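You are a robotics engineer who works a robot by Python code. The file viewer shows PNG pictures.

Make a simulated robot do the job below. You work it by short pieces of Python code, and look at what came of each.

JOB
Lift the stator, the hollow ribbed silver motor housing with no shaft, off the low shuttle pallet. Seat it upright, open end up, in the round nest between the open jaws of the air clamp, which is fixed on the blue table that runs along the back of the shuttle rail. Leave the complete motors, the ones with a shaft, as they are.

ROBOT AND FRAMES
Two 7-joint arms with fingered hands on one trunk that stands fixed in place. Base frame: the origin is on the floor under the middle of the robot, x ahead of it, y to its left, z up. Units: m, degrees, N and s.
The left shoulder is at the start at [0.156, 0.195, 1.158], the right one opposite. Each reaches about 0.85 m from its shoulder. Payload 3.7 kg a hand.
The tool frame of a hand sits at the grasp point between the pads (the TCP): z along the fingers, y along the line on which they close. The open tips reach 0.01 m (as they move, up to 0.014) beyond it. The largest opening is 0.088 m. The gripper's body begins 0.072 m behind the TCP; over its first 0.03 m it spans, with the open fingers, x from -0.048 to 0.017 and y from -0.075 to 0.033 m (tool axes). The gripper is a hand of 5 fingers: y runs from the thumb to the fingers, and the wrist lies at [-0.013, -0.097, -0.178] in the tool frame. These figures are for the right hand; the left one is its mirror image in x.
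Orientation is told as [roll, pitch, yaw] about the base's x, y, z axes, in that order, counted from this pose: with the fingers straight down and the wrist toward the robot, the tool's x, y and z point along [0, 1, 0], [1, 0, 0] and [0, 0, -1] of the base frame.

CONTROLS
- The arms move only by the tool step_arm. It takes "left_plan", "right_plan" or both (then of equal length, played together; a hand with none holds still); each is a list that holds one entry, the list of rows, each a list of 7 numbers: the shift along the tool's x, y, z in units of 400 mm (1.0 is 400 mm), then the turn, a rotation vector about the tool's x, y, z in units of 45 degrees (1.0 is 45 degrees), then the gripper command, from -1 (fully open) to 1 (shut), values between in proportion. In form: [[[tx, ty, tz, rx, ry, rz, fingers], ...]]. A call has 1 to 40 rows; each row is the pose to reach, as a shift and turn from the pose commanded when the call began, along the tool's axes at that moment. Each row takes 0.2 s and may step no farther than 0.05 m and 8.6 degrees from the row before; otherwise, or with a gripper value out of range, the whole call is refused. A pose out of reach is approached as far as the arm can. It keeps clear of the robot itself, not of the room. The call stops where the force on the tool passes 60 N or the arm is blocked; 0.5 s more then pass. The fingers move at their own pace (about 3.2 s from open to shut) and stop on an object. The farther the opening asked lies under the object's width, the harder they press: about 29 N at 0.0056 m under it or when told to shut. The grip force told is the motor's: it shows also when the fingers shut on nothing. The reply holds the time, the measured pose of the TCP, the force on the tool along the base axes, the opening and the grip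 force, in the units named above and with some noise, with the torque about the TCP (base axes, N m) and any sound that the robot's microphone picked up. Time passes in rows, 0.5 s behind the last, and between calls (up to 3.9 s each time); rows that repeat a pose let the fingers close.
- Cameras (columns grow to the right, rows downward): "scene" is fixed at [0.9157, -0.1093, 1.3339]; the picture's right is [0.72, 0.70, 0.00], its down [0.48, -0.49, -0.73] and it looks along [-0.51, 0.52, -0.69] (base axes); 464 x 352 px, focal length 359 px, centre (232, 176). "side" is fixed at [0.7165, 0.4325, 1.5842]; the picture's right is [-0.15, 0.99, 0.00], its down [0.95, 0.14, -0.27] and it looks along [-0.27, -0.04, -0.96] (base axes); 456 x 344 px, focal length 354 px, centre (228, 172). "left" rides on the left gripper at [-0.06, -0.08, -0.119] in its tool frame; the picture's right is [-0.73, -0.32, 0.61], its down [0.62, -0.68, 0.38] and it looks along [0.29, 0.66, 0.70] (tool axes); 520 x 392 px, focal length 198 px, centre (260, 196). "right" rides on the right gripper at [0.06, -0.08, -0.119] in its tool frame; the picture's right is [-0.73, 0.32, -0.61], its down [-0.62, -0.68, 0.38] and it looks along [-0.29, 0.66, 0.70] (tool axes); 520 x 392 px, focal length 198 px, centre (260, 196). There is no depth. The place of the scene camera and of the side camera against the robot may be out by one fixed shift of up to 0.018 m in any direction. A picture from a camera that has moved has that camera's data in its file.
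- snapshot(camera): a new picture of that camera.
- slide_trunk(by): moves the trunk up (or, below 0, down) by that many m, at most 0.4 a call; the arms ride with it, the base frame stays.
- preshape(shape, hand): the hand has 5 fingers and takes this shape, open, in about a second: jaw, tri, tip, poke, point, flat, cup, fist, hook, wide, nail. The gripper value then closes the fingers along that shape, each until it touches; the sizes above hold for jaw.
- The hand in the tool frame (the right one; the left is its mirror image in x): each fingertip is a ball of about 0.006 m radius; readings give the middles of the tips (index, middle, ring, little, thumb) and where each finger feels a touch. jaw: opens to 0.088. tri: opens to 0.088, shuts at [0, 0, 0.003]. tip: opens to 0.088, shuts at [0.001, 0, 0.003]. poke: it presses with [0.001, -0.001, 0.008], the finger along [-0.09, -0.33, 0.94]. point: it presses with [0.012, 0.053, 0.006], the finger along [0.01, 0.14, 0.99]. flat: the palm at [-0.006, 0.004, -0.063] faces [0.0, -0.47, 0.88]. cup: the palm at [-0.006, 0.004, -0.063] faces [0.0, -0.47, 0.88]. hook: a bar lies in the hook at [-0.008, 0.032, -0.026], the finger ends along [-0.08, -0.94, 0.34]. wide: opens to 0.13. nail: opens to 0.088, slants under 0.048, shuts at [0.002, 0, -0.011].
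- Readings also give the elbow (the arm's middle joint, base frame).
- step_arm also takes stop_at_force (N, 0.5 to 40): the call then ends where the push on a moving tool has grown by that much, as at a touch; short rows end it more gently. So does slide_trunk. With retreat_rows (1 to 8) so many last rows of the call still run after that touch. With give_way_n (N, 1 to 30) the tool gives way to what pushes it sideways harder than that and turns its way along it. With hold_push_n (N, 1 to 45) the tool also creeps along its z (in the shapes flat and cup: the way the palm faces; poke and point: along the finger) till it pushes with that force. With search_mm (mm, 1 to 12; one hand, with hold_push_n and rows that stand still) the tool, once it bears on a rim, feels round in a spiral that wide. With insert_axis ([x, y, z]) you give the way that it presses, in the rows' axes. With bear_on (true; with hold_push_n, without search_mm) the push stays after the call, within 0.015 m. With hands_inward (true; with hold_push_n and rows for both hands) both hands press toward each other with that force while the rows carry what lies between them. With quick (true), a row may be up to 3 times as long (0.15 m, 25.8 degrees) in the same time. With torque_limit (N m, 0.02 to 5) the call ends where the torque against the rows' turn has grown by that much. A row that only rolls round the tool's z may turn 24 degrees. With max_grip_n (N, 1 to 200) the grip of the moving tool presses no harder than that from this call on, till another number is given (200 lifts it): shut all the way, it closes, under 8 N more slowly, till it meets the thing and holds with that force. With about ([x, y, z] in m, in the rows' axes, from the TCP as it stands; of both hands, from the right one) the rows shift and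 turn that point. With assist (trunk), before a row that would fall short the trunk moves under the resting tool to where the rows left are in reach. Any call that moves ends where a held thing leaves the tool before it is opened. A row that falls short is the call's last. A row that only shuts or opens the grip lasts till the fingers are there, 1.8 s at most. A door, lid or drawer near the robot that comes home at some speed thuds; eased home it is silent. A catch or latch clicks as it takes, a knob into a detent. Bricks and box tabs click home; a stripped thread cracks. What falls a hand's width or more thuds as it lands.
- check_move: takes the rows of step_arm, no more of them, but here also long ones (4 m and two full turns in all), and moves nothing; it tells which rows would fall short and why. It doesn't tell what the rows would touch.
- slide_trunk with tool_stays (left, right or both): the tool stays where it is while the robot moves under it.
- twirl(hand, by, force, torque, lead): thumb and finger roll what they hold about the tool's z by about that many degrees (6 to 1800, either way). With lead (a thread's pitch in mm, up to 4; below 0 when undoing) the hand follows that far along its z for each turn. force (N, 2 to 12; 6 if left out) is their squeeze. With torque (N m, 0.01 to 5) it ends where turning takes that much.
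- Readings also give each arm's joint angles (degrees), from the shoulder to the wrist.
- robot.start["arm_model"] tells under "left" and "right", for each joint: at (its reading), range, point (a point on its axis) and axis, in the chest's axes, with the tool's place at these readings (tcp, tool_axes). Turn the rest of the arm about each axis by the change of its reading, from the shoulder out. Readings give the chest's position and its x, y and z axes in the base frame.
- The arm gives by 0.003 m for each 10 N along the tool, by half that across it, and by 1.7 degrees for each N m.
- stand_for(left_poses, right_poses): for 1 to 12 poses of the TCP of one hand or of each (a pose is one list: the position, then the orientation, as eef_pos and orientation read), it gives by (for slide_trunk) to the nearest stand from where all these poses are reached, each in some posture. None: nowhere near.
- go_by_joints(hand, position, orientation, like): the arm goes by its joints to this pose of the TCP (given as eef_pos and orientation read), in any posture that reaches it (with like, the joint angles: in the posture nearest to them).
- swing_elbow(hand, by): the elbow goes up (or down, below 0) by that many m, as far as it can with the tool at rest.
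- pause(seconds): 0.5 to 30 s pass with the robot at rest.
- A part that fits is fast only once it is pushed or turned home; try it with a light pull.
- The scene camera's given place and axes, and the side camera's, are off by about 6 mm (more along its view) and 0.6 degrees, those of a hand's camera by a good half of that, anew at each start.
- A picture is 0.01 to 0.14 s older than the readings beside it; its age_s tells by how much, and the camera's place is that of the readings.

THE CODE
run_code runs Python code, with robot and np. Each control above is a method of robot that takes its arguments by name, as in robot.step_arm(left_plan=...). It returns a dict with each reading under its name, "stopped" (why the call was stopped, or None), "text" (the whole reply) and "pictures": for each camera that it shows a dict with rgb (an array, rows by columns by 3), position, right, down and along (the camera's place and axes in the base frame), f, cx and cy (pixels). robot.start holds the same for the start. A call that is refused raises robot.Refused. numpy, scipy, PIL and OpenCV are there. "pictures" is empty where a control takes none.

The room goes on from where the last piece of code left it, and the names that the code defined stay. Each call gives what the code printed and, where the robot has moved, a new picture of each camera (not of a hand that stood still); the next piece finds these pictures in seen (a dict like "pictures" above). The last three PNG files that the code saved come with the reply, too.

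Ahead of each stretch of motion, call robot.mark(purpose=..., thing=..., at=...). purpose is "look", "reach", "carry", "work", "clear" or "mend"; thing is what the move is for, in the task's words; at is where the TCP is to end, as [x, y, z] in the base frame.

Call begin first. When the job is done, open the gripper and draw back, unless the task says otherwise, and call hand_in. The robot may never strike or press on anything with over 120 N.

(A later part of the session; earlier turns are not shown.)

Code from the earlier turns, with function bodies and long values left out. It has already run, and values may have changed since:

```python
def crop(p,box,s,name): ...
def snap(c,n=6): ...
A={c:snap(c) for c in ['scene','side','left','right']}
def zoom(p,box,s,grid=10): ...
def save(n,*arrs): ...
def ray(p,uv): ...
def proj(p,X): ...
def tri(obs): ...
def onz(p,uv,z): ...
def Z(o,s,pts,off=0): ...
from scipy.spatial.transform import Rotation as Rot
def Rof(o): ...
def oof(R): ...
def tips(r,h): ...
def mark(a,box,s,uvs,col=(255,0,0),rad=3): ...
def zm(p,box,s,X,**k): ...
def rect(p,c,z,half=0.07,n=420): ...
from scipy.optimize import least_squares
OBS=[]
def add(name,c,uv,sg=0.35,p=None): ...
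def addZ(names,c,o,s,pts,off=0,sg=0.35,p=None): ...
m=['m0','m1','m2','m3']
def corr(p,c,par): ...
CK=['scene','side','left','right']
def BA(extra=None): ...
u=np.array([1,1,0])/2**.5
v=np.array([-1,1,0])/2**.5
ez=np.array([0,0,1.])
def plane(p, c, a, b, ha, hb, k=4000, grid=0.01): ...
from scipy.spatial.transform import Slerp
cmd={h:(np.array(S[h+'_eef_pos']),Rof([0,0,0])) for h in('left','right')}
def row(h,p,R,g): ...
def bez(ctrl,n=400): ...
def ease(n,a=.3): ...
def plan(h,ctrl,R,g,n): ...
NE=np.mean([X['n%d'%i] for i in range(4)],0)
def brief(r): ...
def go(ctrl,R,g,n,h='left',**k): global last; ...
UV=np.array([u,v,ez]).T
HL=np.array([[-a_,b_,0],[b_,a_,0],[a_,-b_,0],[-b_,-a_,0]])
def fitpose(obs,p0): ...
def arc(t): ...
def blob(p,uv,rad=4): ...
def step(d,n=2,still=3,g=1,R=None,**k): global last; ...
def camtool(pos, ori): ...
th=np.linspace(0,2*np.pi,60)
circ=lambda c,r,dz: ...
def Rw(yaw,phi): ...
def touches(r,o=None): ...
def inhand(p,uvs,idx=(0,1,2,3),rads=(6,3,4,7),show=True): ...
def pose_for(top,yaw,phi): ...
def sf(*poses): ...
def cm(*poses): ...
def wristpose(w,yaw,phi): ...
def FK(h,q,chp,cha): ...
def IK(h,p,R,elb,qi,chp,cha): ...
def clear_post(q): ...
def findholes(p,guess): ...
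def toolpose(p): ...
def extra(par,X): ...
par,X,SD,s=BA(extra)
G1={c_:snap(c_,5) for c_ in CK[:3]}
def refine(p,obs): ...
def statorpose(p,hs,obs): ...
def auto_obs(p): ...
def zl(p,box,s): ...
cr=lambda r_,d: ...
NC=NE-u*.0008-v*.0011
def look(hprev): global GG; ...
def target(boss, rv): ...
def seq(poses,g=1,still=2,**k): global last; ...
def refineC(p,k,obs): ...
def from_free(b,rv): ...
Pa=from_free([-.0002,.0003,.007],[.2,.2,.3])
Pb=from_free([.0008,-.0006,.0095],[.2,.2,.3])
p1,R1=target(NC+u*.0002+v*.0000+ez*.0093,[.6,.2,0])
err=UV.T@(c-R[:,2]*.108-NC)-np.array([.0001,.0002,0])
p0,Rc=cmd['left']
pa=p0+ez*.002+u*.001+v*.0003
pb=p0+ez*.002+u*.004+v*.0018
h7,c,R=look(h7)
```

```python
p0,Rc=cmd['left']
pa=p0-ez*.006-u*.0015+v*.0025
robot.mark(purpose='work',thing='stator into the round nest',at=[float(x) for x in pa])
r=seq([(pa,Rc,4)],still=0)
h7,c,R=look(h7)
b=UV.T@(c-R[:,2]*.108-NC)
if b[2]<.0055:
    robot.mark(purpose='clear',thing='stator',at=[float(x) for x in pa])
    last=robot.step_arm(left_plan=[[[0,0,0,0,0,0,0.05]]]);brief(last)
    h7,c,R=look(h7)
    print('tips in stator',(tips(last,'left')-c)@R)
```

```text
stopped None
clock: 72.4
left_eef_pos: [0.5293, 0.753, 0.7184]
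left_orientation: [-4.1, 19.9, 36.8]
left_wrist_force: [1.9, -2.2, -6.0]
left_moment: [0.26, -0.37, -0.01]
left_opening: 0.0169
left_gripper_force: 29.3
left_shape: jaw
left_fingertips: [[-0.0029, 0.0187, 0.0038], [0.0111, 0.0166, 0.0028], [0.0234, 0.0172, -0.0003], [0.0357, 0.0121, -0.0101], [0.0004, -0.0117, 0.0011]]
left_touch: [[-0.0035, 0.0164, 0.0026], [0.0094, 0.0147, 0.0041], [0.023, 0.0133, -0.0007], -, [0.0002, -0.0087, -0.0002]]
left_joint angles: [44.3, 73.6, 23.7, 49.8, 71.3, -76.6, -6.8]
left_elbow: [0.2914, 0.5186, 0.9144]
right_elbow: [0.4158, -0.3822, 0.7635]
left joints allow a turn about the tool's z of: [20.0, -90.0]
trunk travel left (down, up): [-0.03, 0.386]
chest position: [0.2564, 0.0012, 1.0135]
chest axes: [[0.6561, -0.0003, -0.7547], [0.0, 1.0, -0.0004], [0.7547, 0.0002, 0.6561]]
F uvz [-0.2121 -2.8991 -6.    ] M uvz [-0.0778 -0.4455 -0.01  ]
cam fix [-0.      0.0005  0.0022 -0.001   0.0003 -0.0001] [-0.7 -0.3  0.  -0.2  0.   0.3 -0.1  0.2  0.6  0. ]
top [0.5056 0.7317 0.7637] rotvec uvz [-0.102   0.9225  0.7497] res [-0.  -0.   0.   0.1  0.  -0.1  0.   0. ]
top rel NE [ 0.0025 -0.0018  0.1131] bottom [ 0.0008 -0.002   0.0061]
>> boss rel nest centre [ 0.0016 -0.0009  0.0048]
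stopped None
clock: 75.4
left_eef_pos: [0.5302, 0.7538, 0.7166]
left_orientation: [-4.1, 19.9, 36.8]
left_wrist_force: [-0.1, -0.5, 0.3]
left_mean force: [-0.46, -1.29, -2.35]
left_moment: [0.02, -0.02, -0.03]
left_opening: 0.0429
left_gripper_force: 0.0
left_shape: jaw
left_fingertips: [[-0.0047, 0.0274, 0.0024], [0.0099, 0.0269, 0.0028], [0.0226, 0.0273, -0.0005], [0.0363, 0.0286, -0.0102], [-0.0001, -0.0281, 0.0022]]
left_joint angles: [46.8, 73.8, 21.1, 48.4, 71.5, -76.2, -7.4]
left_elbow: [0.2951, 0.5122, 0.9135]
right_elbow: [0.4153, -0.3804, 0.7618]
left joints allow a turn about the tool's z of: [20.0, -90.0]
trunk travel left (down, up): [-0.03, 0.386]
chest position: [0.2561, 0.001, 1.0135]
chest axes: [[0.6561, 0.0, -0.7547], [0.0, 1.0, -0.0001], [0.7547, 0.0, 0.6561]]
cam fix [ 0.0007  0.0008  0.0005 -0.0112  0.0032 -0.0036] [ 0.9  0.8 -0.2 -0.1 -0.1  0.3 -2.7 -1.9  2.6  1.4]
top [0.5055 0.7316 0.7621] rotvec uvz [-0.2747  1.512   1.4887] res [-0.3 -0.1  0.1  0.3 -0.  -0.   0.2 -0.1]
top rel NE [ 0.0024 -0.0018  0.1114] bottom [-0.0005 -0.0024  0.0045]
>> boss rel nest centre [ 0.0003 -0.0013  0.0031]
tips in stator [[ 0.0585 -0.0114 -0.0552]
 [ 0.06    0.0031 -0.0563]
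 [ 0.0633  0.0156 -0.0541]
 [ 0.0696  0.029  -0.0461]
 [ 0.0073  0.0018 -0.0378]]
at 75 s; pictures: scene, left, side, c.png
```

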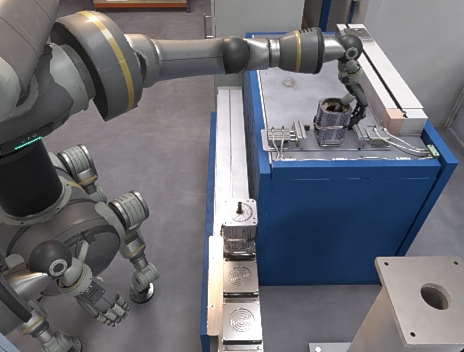

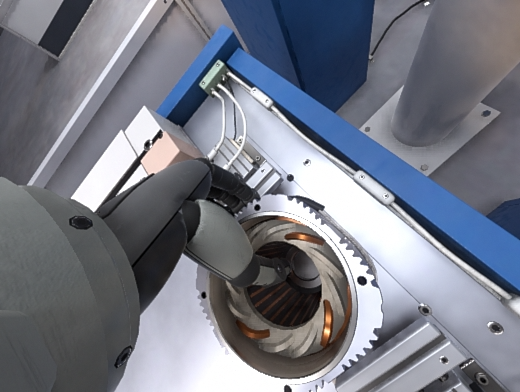

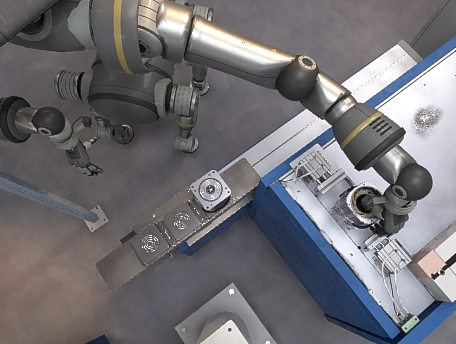

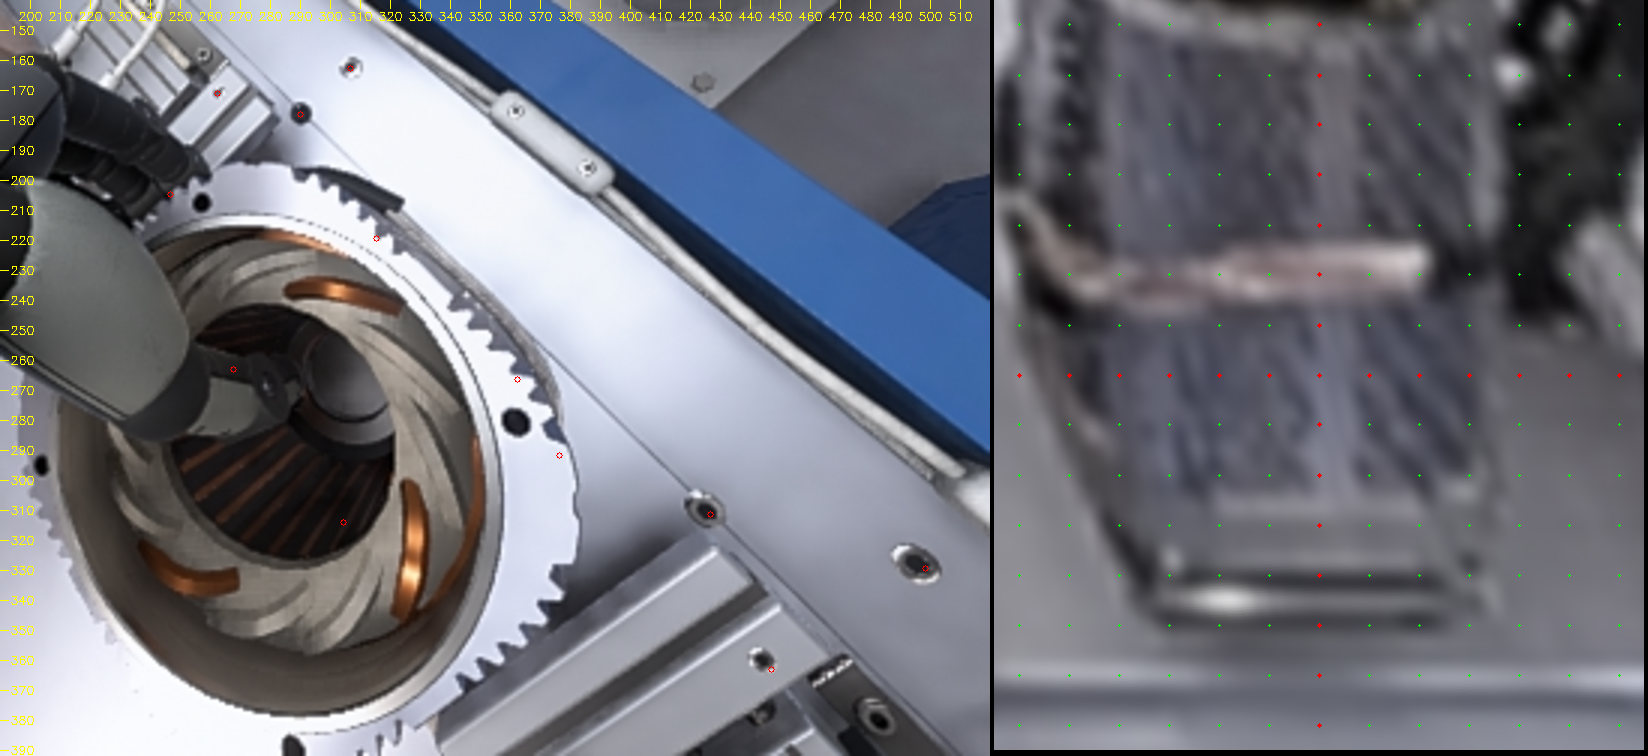

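```python
p0,Rc=cmd['left']
pe=np.array([.50,.67,.865]);Re=Rof([0,5,40])
ctrl=[p0+ez*.09,p0+ez*.11,p0+ez*.14,pe]
rows,Ps=plan('left',ctrl,Re,0.05,14)
sl=Slerp([0,1],Rot.from_matrix([Rc,Re]))
k0=int(np.argmax(Ps[:,2]>p0[2]+.068));w=np.clip((ease(14)-ease(14)[k0])/(1-ease(14)[k0]),0,1)
rows=[row('left',p,sl(t).as_matrix(),0.05 if i<=k0 else -1) for i,(p,t) in enumerate(zip(Ps,w))]
print(Ps-p0);t=robot.check_move(left_plan=[rows])['text'].split('\n')[0];print(t)
if 'every row' in t:
    robot.mark(purpose='clear',thing='stator',at=[float(x) for x in pe])
    last=robot.step_arm(left_plan=[rows]);brief(last);cmd['left']=(pe,Re)
    GG={c_:snap(c_,5) for c_ in CK[:3]}
    pl=corr(GG['left'],'left',par)
    save('a.png',zm(pl,(130,130,400,350),5,np.vstack([np.array([X[n] for n in('b0','b1','h0','h1','j0','j1')]),NC+ez*.1127+HL@UV.T])))
    save('b.png',plane(corr(GG['scene'],'scene',par),NE-v*.0435+ez*.045,u,ez,.055,.085,4500),plane(corr(G1['scene'],'scene',par),NE-v*.0435+ez*.045,u,ez,.055,.085,4500),plane(corr(GG['side'],'side',par),NC+ez*.1127,u,v,.06,.06,4500))
```

```text
[[-0.     -0.      0.0025]
 [-0.     -0.      0.0101]
 [-0.     -0.      0.0226]
 [-0.     -0.      0.0403]
 [-0.0001 -0.0002  0.0614]
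 [-0.0003 -0.001   0.0825]
 [-0.0013 -0.0039  0.1034]
 [-0.0042 -0.0128  0.1221]
 [-0.0093 -0.0286  0.135 ]
 [-0.0154 -0.0473  0.1427]
 [-0.0207 -0.0635  0.1468]
 [-0.0246 -0.0753  0.1489]
 [-0.0269 -0.0825  0.1499]
 [-0.0276 -0.0848  0.1502]]
every row is in reach
stopped None
clock: 78.5
left_eef_pos: [0.4975, 0.6691, 0.8632]
left_orientation: [0.0, 4.7, 39.9]
left_wrist_force: [-0.9, -0.4, -0.2]
left_moment: [0.0, 0.0, 0.04]
left_opening: 0.0872
left_gripper_force: 0.0
left_shape: jaw
left_fingertips: [[-0.0052, 0.0477, 0.0035], [0.0098, 0.0496, 0.003], [0.023, 0.0496, 0.0004], [0.036, 0.0483, -0.0159], [-0.0002, -0.0497, 0.0011]]
left_joint angles: [30.7, 58.0, 66.7, 99.1, 50.6, -101.3, 8.4]
left_elbow: [0.2329, 0.4915, 0.849]
right_elbow: [0.4153, -0.3804, 0.7618]
left joints allow a turn about the tool's z of: [120.0, -70.0]
trunk travel left (down, up): [-0.03, 0.386]
chest position: [0.256, 0.0009, 1.0135]
chest axes: [[0.6562, 0.0, -0.7546], [0.0, 1.0, 0.0], [0.7546, 0.0, 0.6562]]
at 79 s; pictures: scene, left, side, a.png, b.png
```

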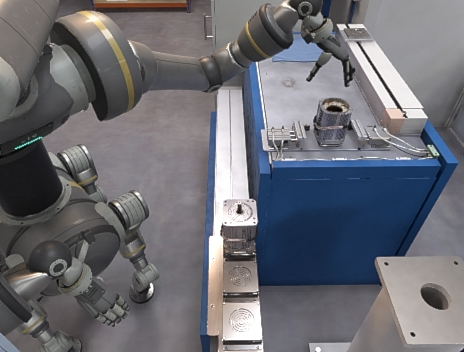

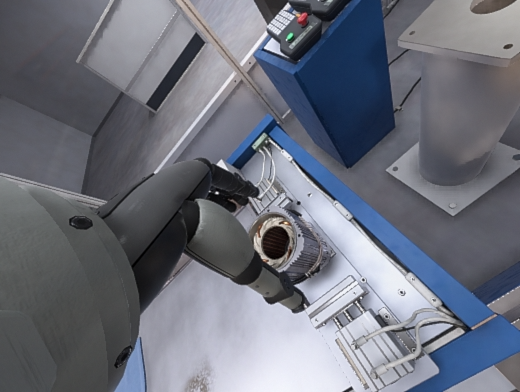

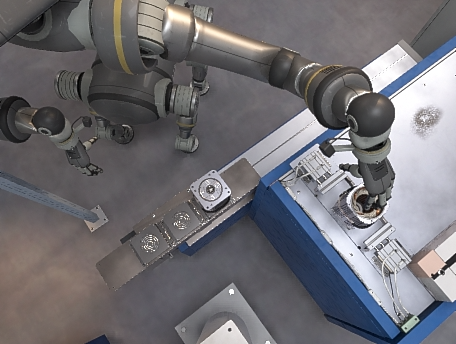

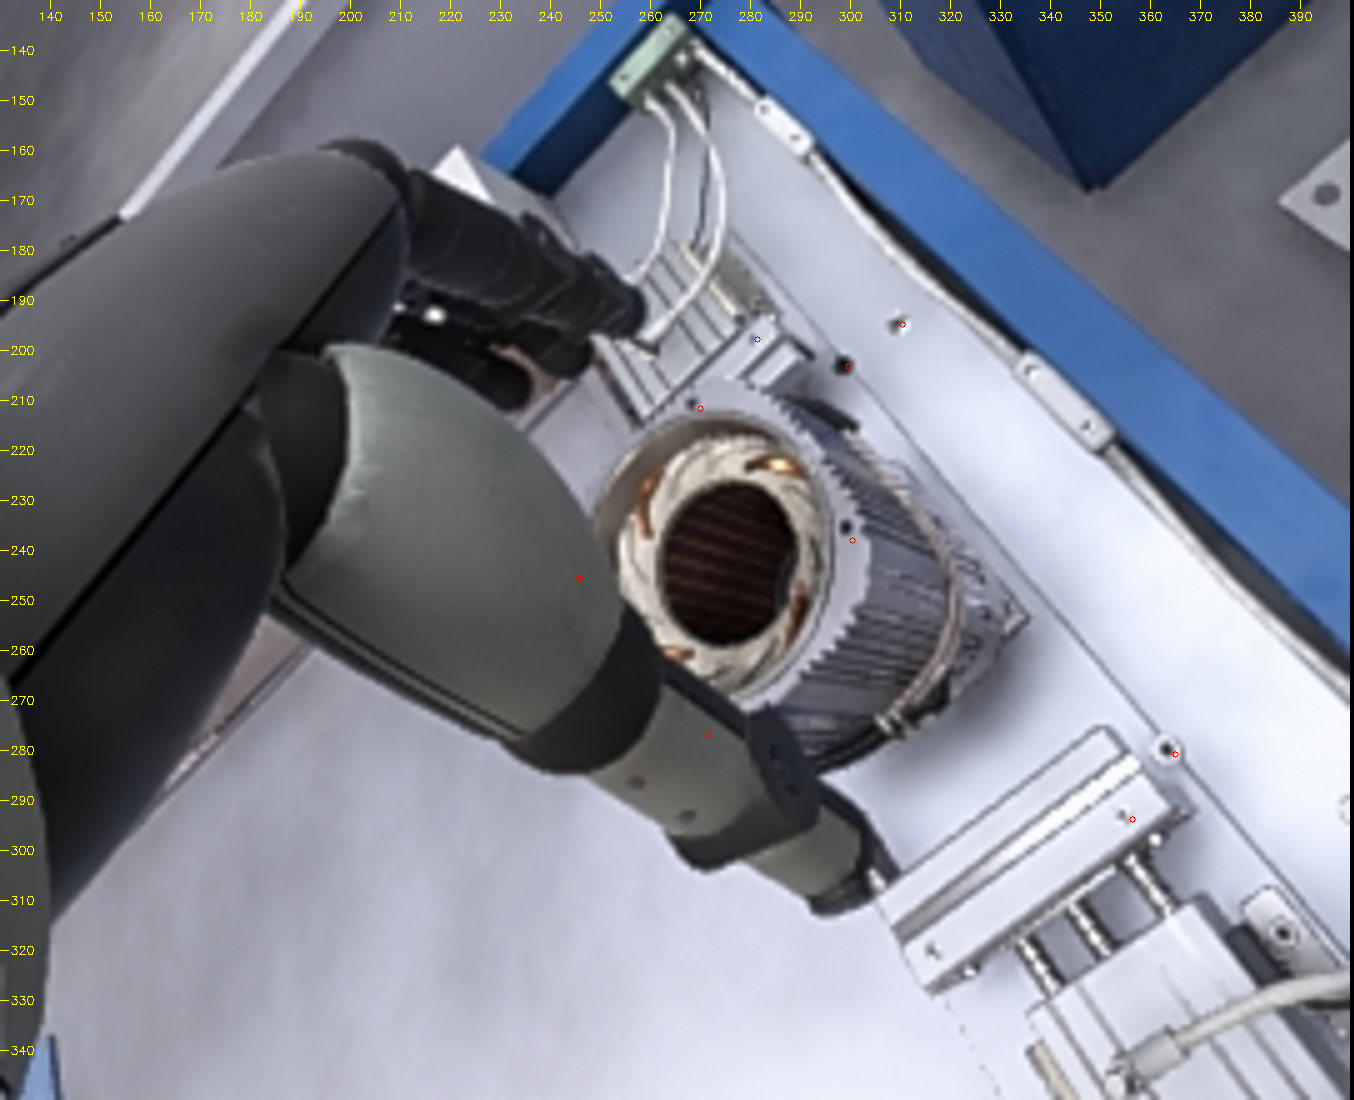

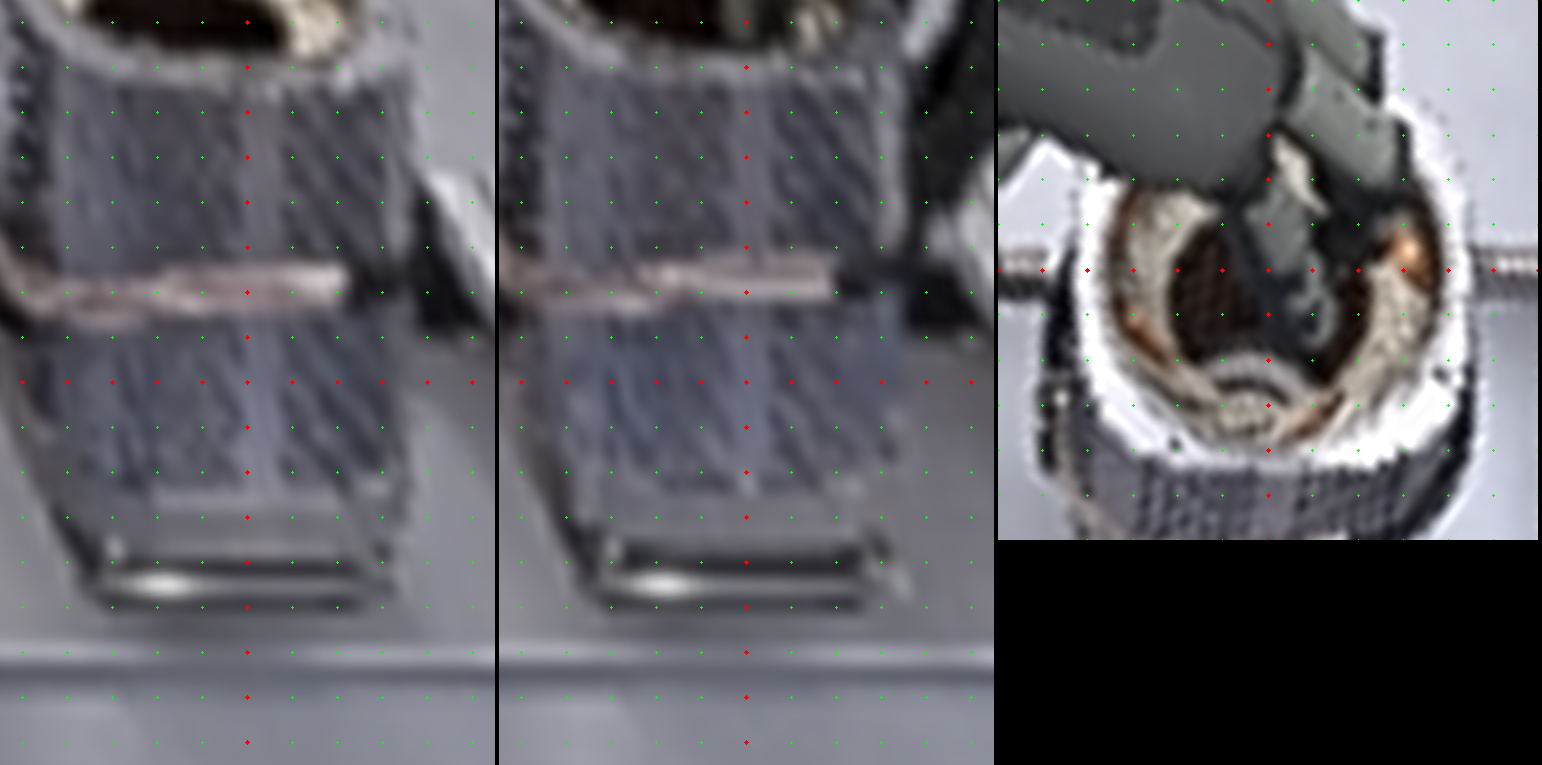

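```python
L=GG['left']
ob=[(n,blob(L,uv,k)) for n,uv,k in zip(['b0','b1','h1','j0'],Z((130,130),5,[(1167,749),(844,365),(898,325),(1123,815)]),(2,3,2,2))]+[('h0',blob(L,(401.5,292.5),3))]
pl=refine(L,ob);psd=corr(GG['side'],'side',par)
hl=[blob(L,uv,2) for uv in Z((130,130),5,[(692,403),(846,527)])]
hs=[blob(GG['side'],proj(psd,NC+ez*.1127+u*(x-1268)/4500+v*(270-y)/4500),1) for x,y in((1441,374),(1175,443))]
for a_,b_ in zip(hl,hs):
    Xp,e_=tri([(pl,a_),(psd,b_)]);print(UV.T@(Xp-NC),e_)
# fit the rim's inner edge and the bore's edge to get the lean
def overlay(cc,Rr):
    box=(235,195,345,295);a=zoom(L,box,9)
    cr=lambda r_,d:cc+r_*(np.cos(th)[:,None]*Rr[:,0]+np.sin(th)[:,None]*Rr[:,1])-Rr[:,2]*d
    mark(a,box,9,proj(pl,cr(.0222,.012)),(255,0,0),1);mark(a,box,9,proj(pl,cc+HL@Rr.T))
    for d in np.linspace(0,.091,14):
        mark(a,box,9,proj(pl,np.array([cc+Rr@[-.0435,s_,-d] for s_ in(-.005,.005)]+[cc+Rr@[s_,-.0435,-d] for s_ in(-.005,.005)])),(0,255,0),1)
    return a
def res(x):
    Rr=UV@Rot.from_rotvec([0,0,x[3]]).as_matrix()
    return np.concatenate([proj(p,x[:3]+Rr@HL[i])-uv for p,h in((pl,hl),(psd,hs)) for i,uv in zip((2,3),h)])
s=least_squares(res,np.r_[NC+ez*.113,0]);print('upright fit',UV.T@(s.x[:3]-NC),np.degrees(s.x[3]),np.round(s.fun,2))
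save('a.png',overlay(s.x[:3],UV@Rot.from_rotvec([0,0,s.x[3]]).as_matrix()))
print('motor holes moved (px)',[np.round(blob(GG['side'],o[3],3)-blob(A['side'],o[3],3),2) for o in OBS if o[0] in m and o[1]=='side'])
```

```text
cam fix [-0.0003 -0.0019  0.0003 -0.0014  0.0002 -0.0002] [-0.   0.2 -0.  -0.2  0.   0.  -0.  -0.   0.2  0. ]
[ 0.0381 -0.0232  0.1123] [array([ 0., -0.]), array([ 0., -0.])]
[-0.0205 -0.038   0.1107] [array([-0.1,  0. ]), array([-0.,  0.])]
upright fit [ 0.0011 -0.0009  0.1116] 1.684909748782403 [ 0.03  0.05 -0.04 -0.04  0.1   0.11 -0.13 -0.12]
motor holes moved (px) [array([ 0.07, -0.14]), array([-0.01,  0.01]), array([ 0.01, -0.01]), array([0.  , 0.02])]
at 79 s; pictures: a.png
```

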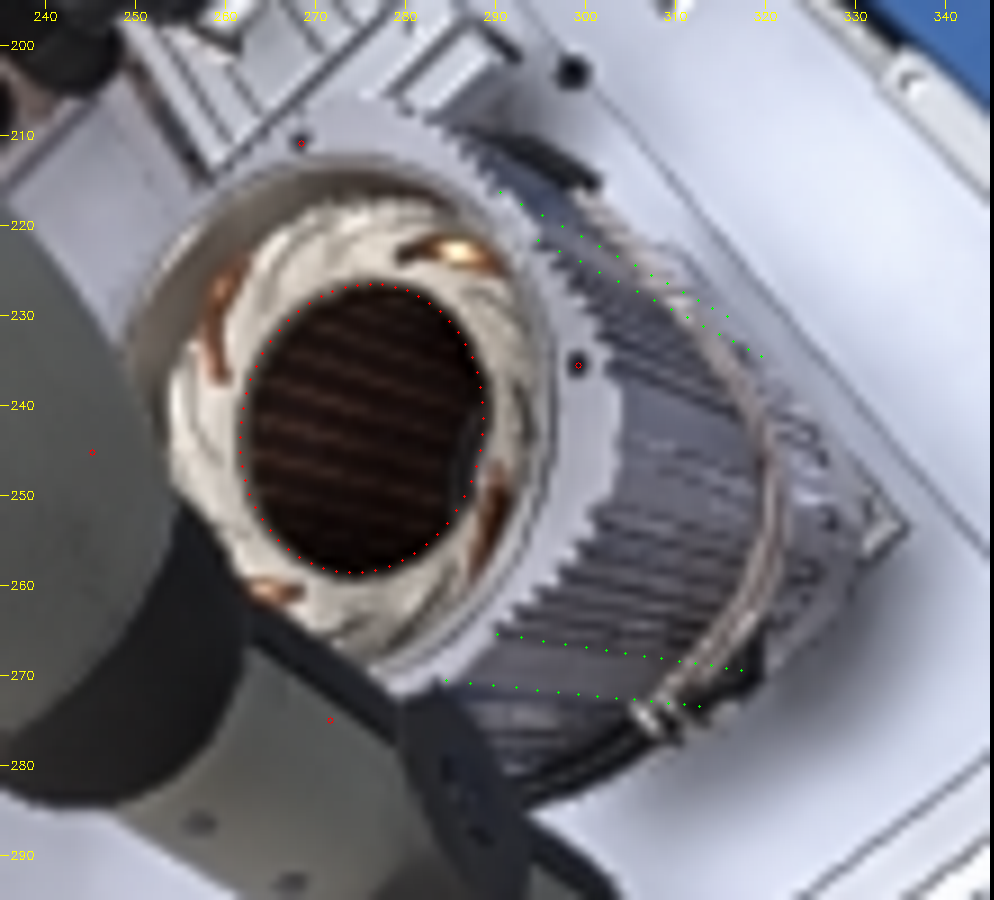

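Request:
hand_in()

```text
Handed in.
```

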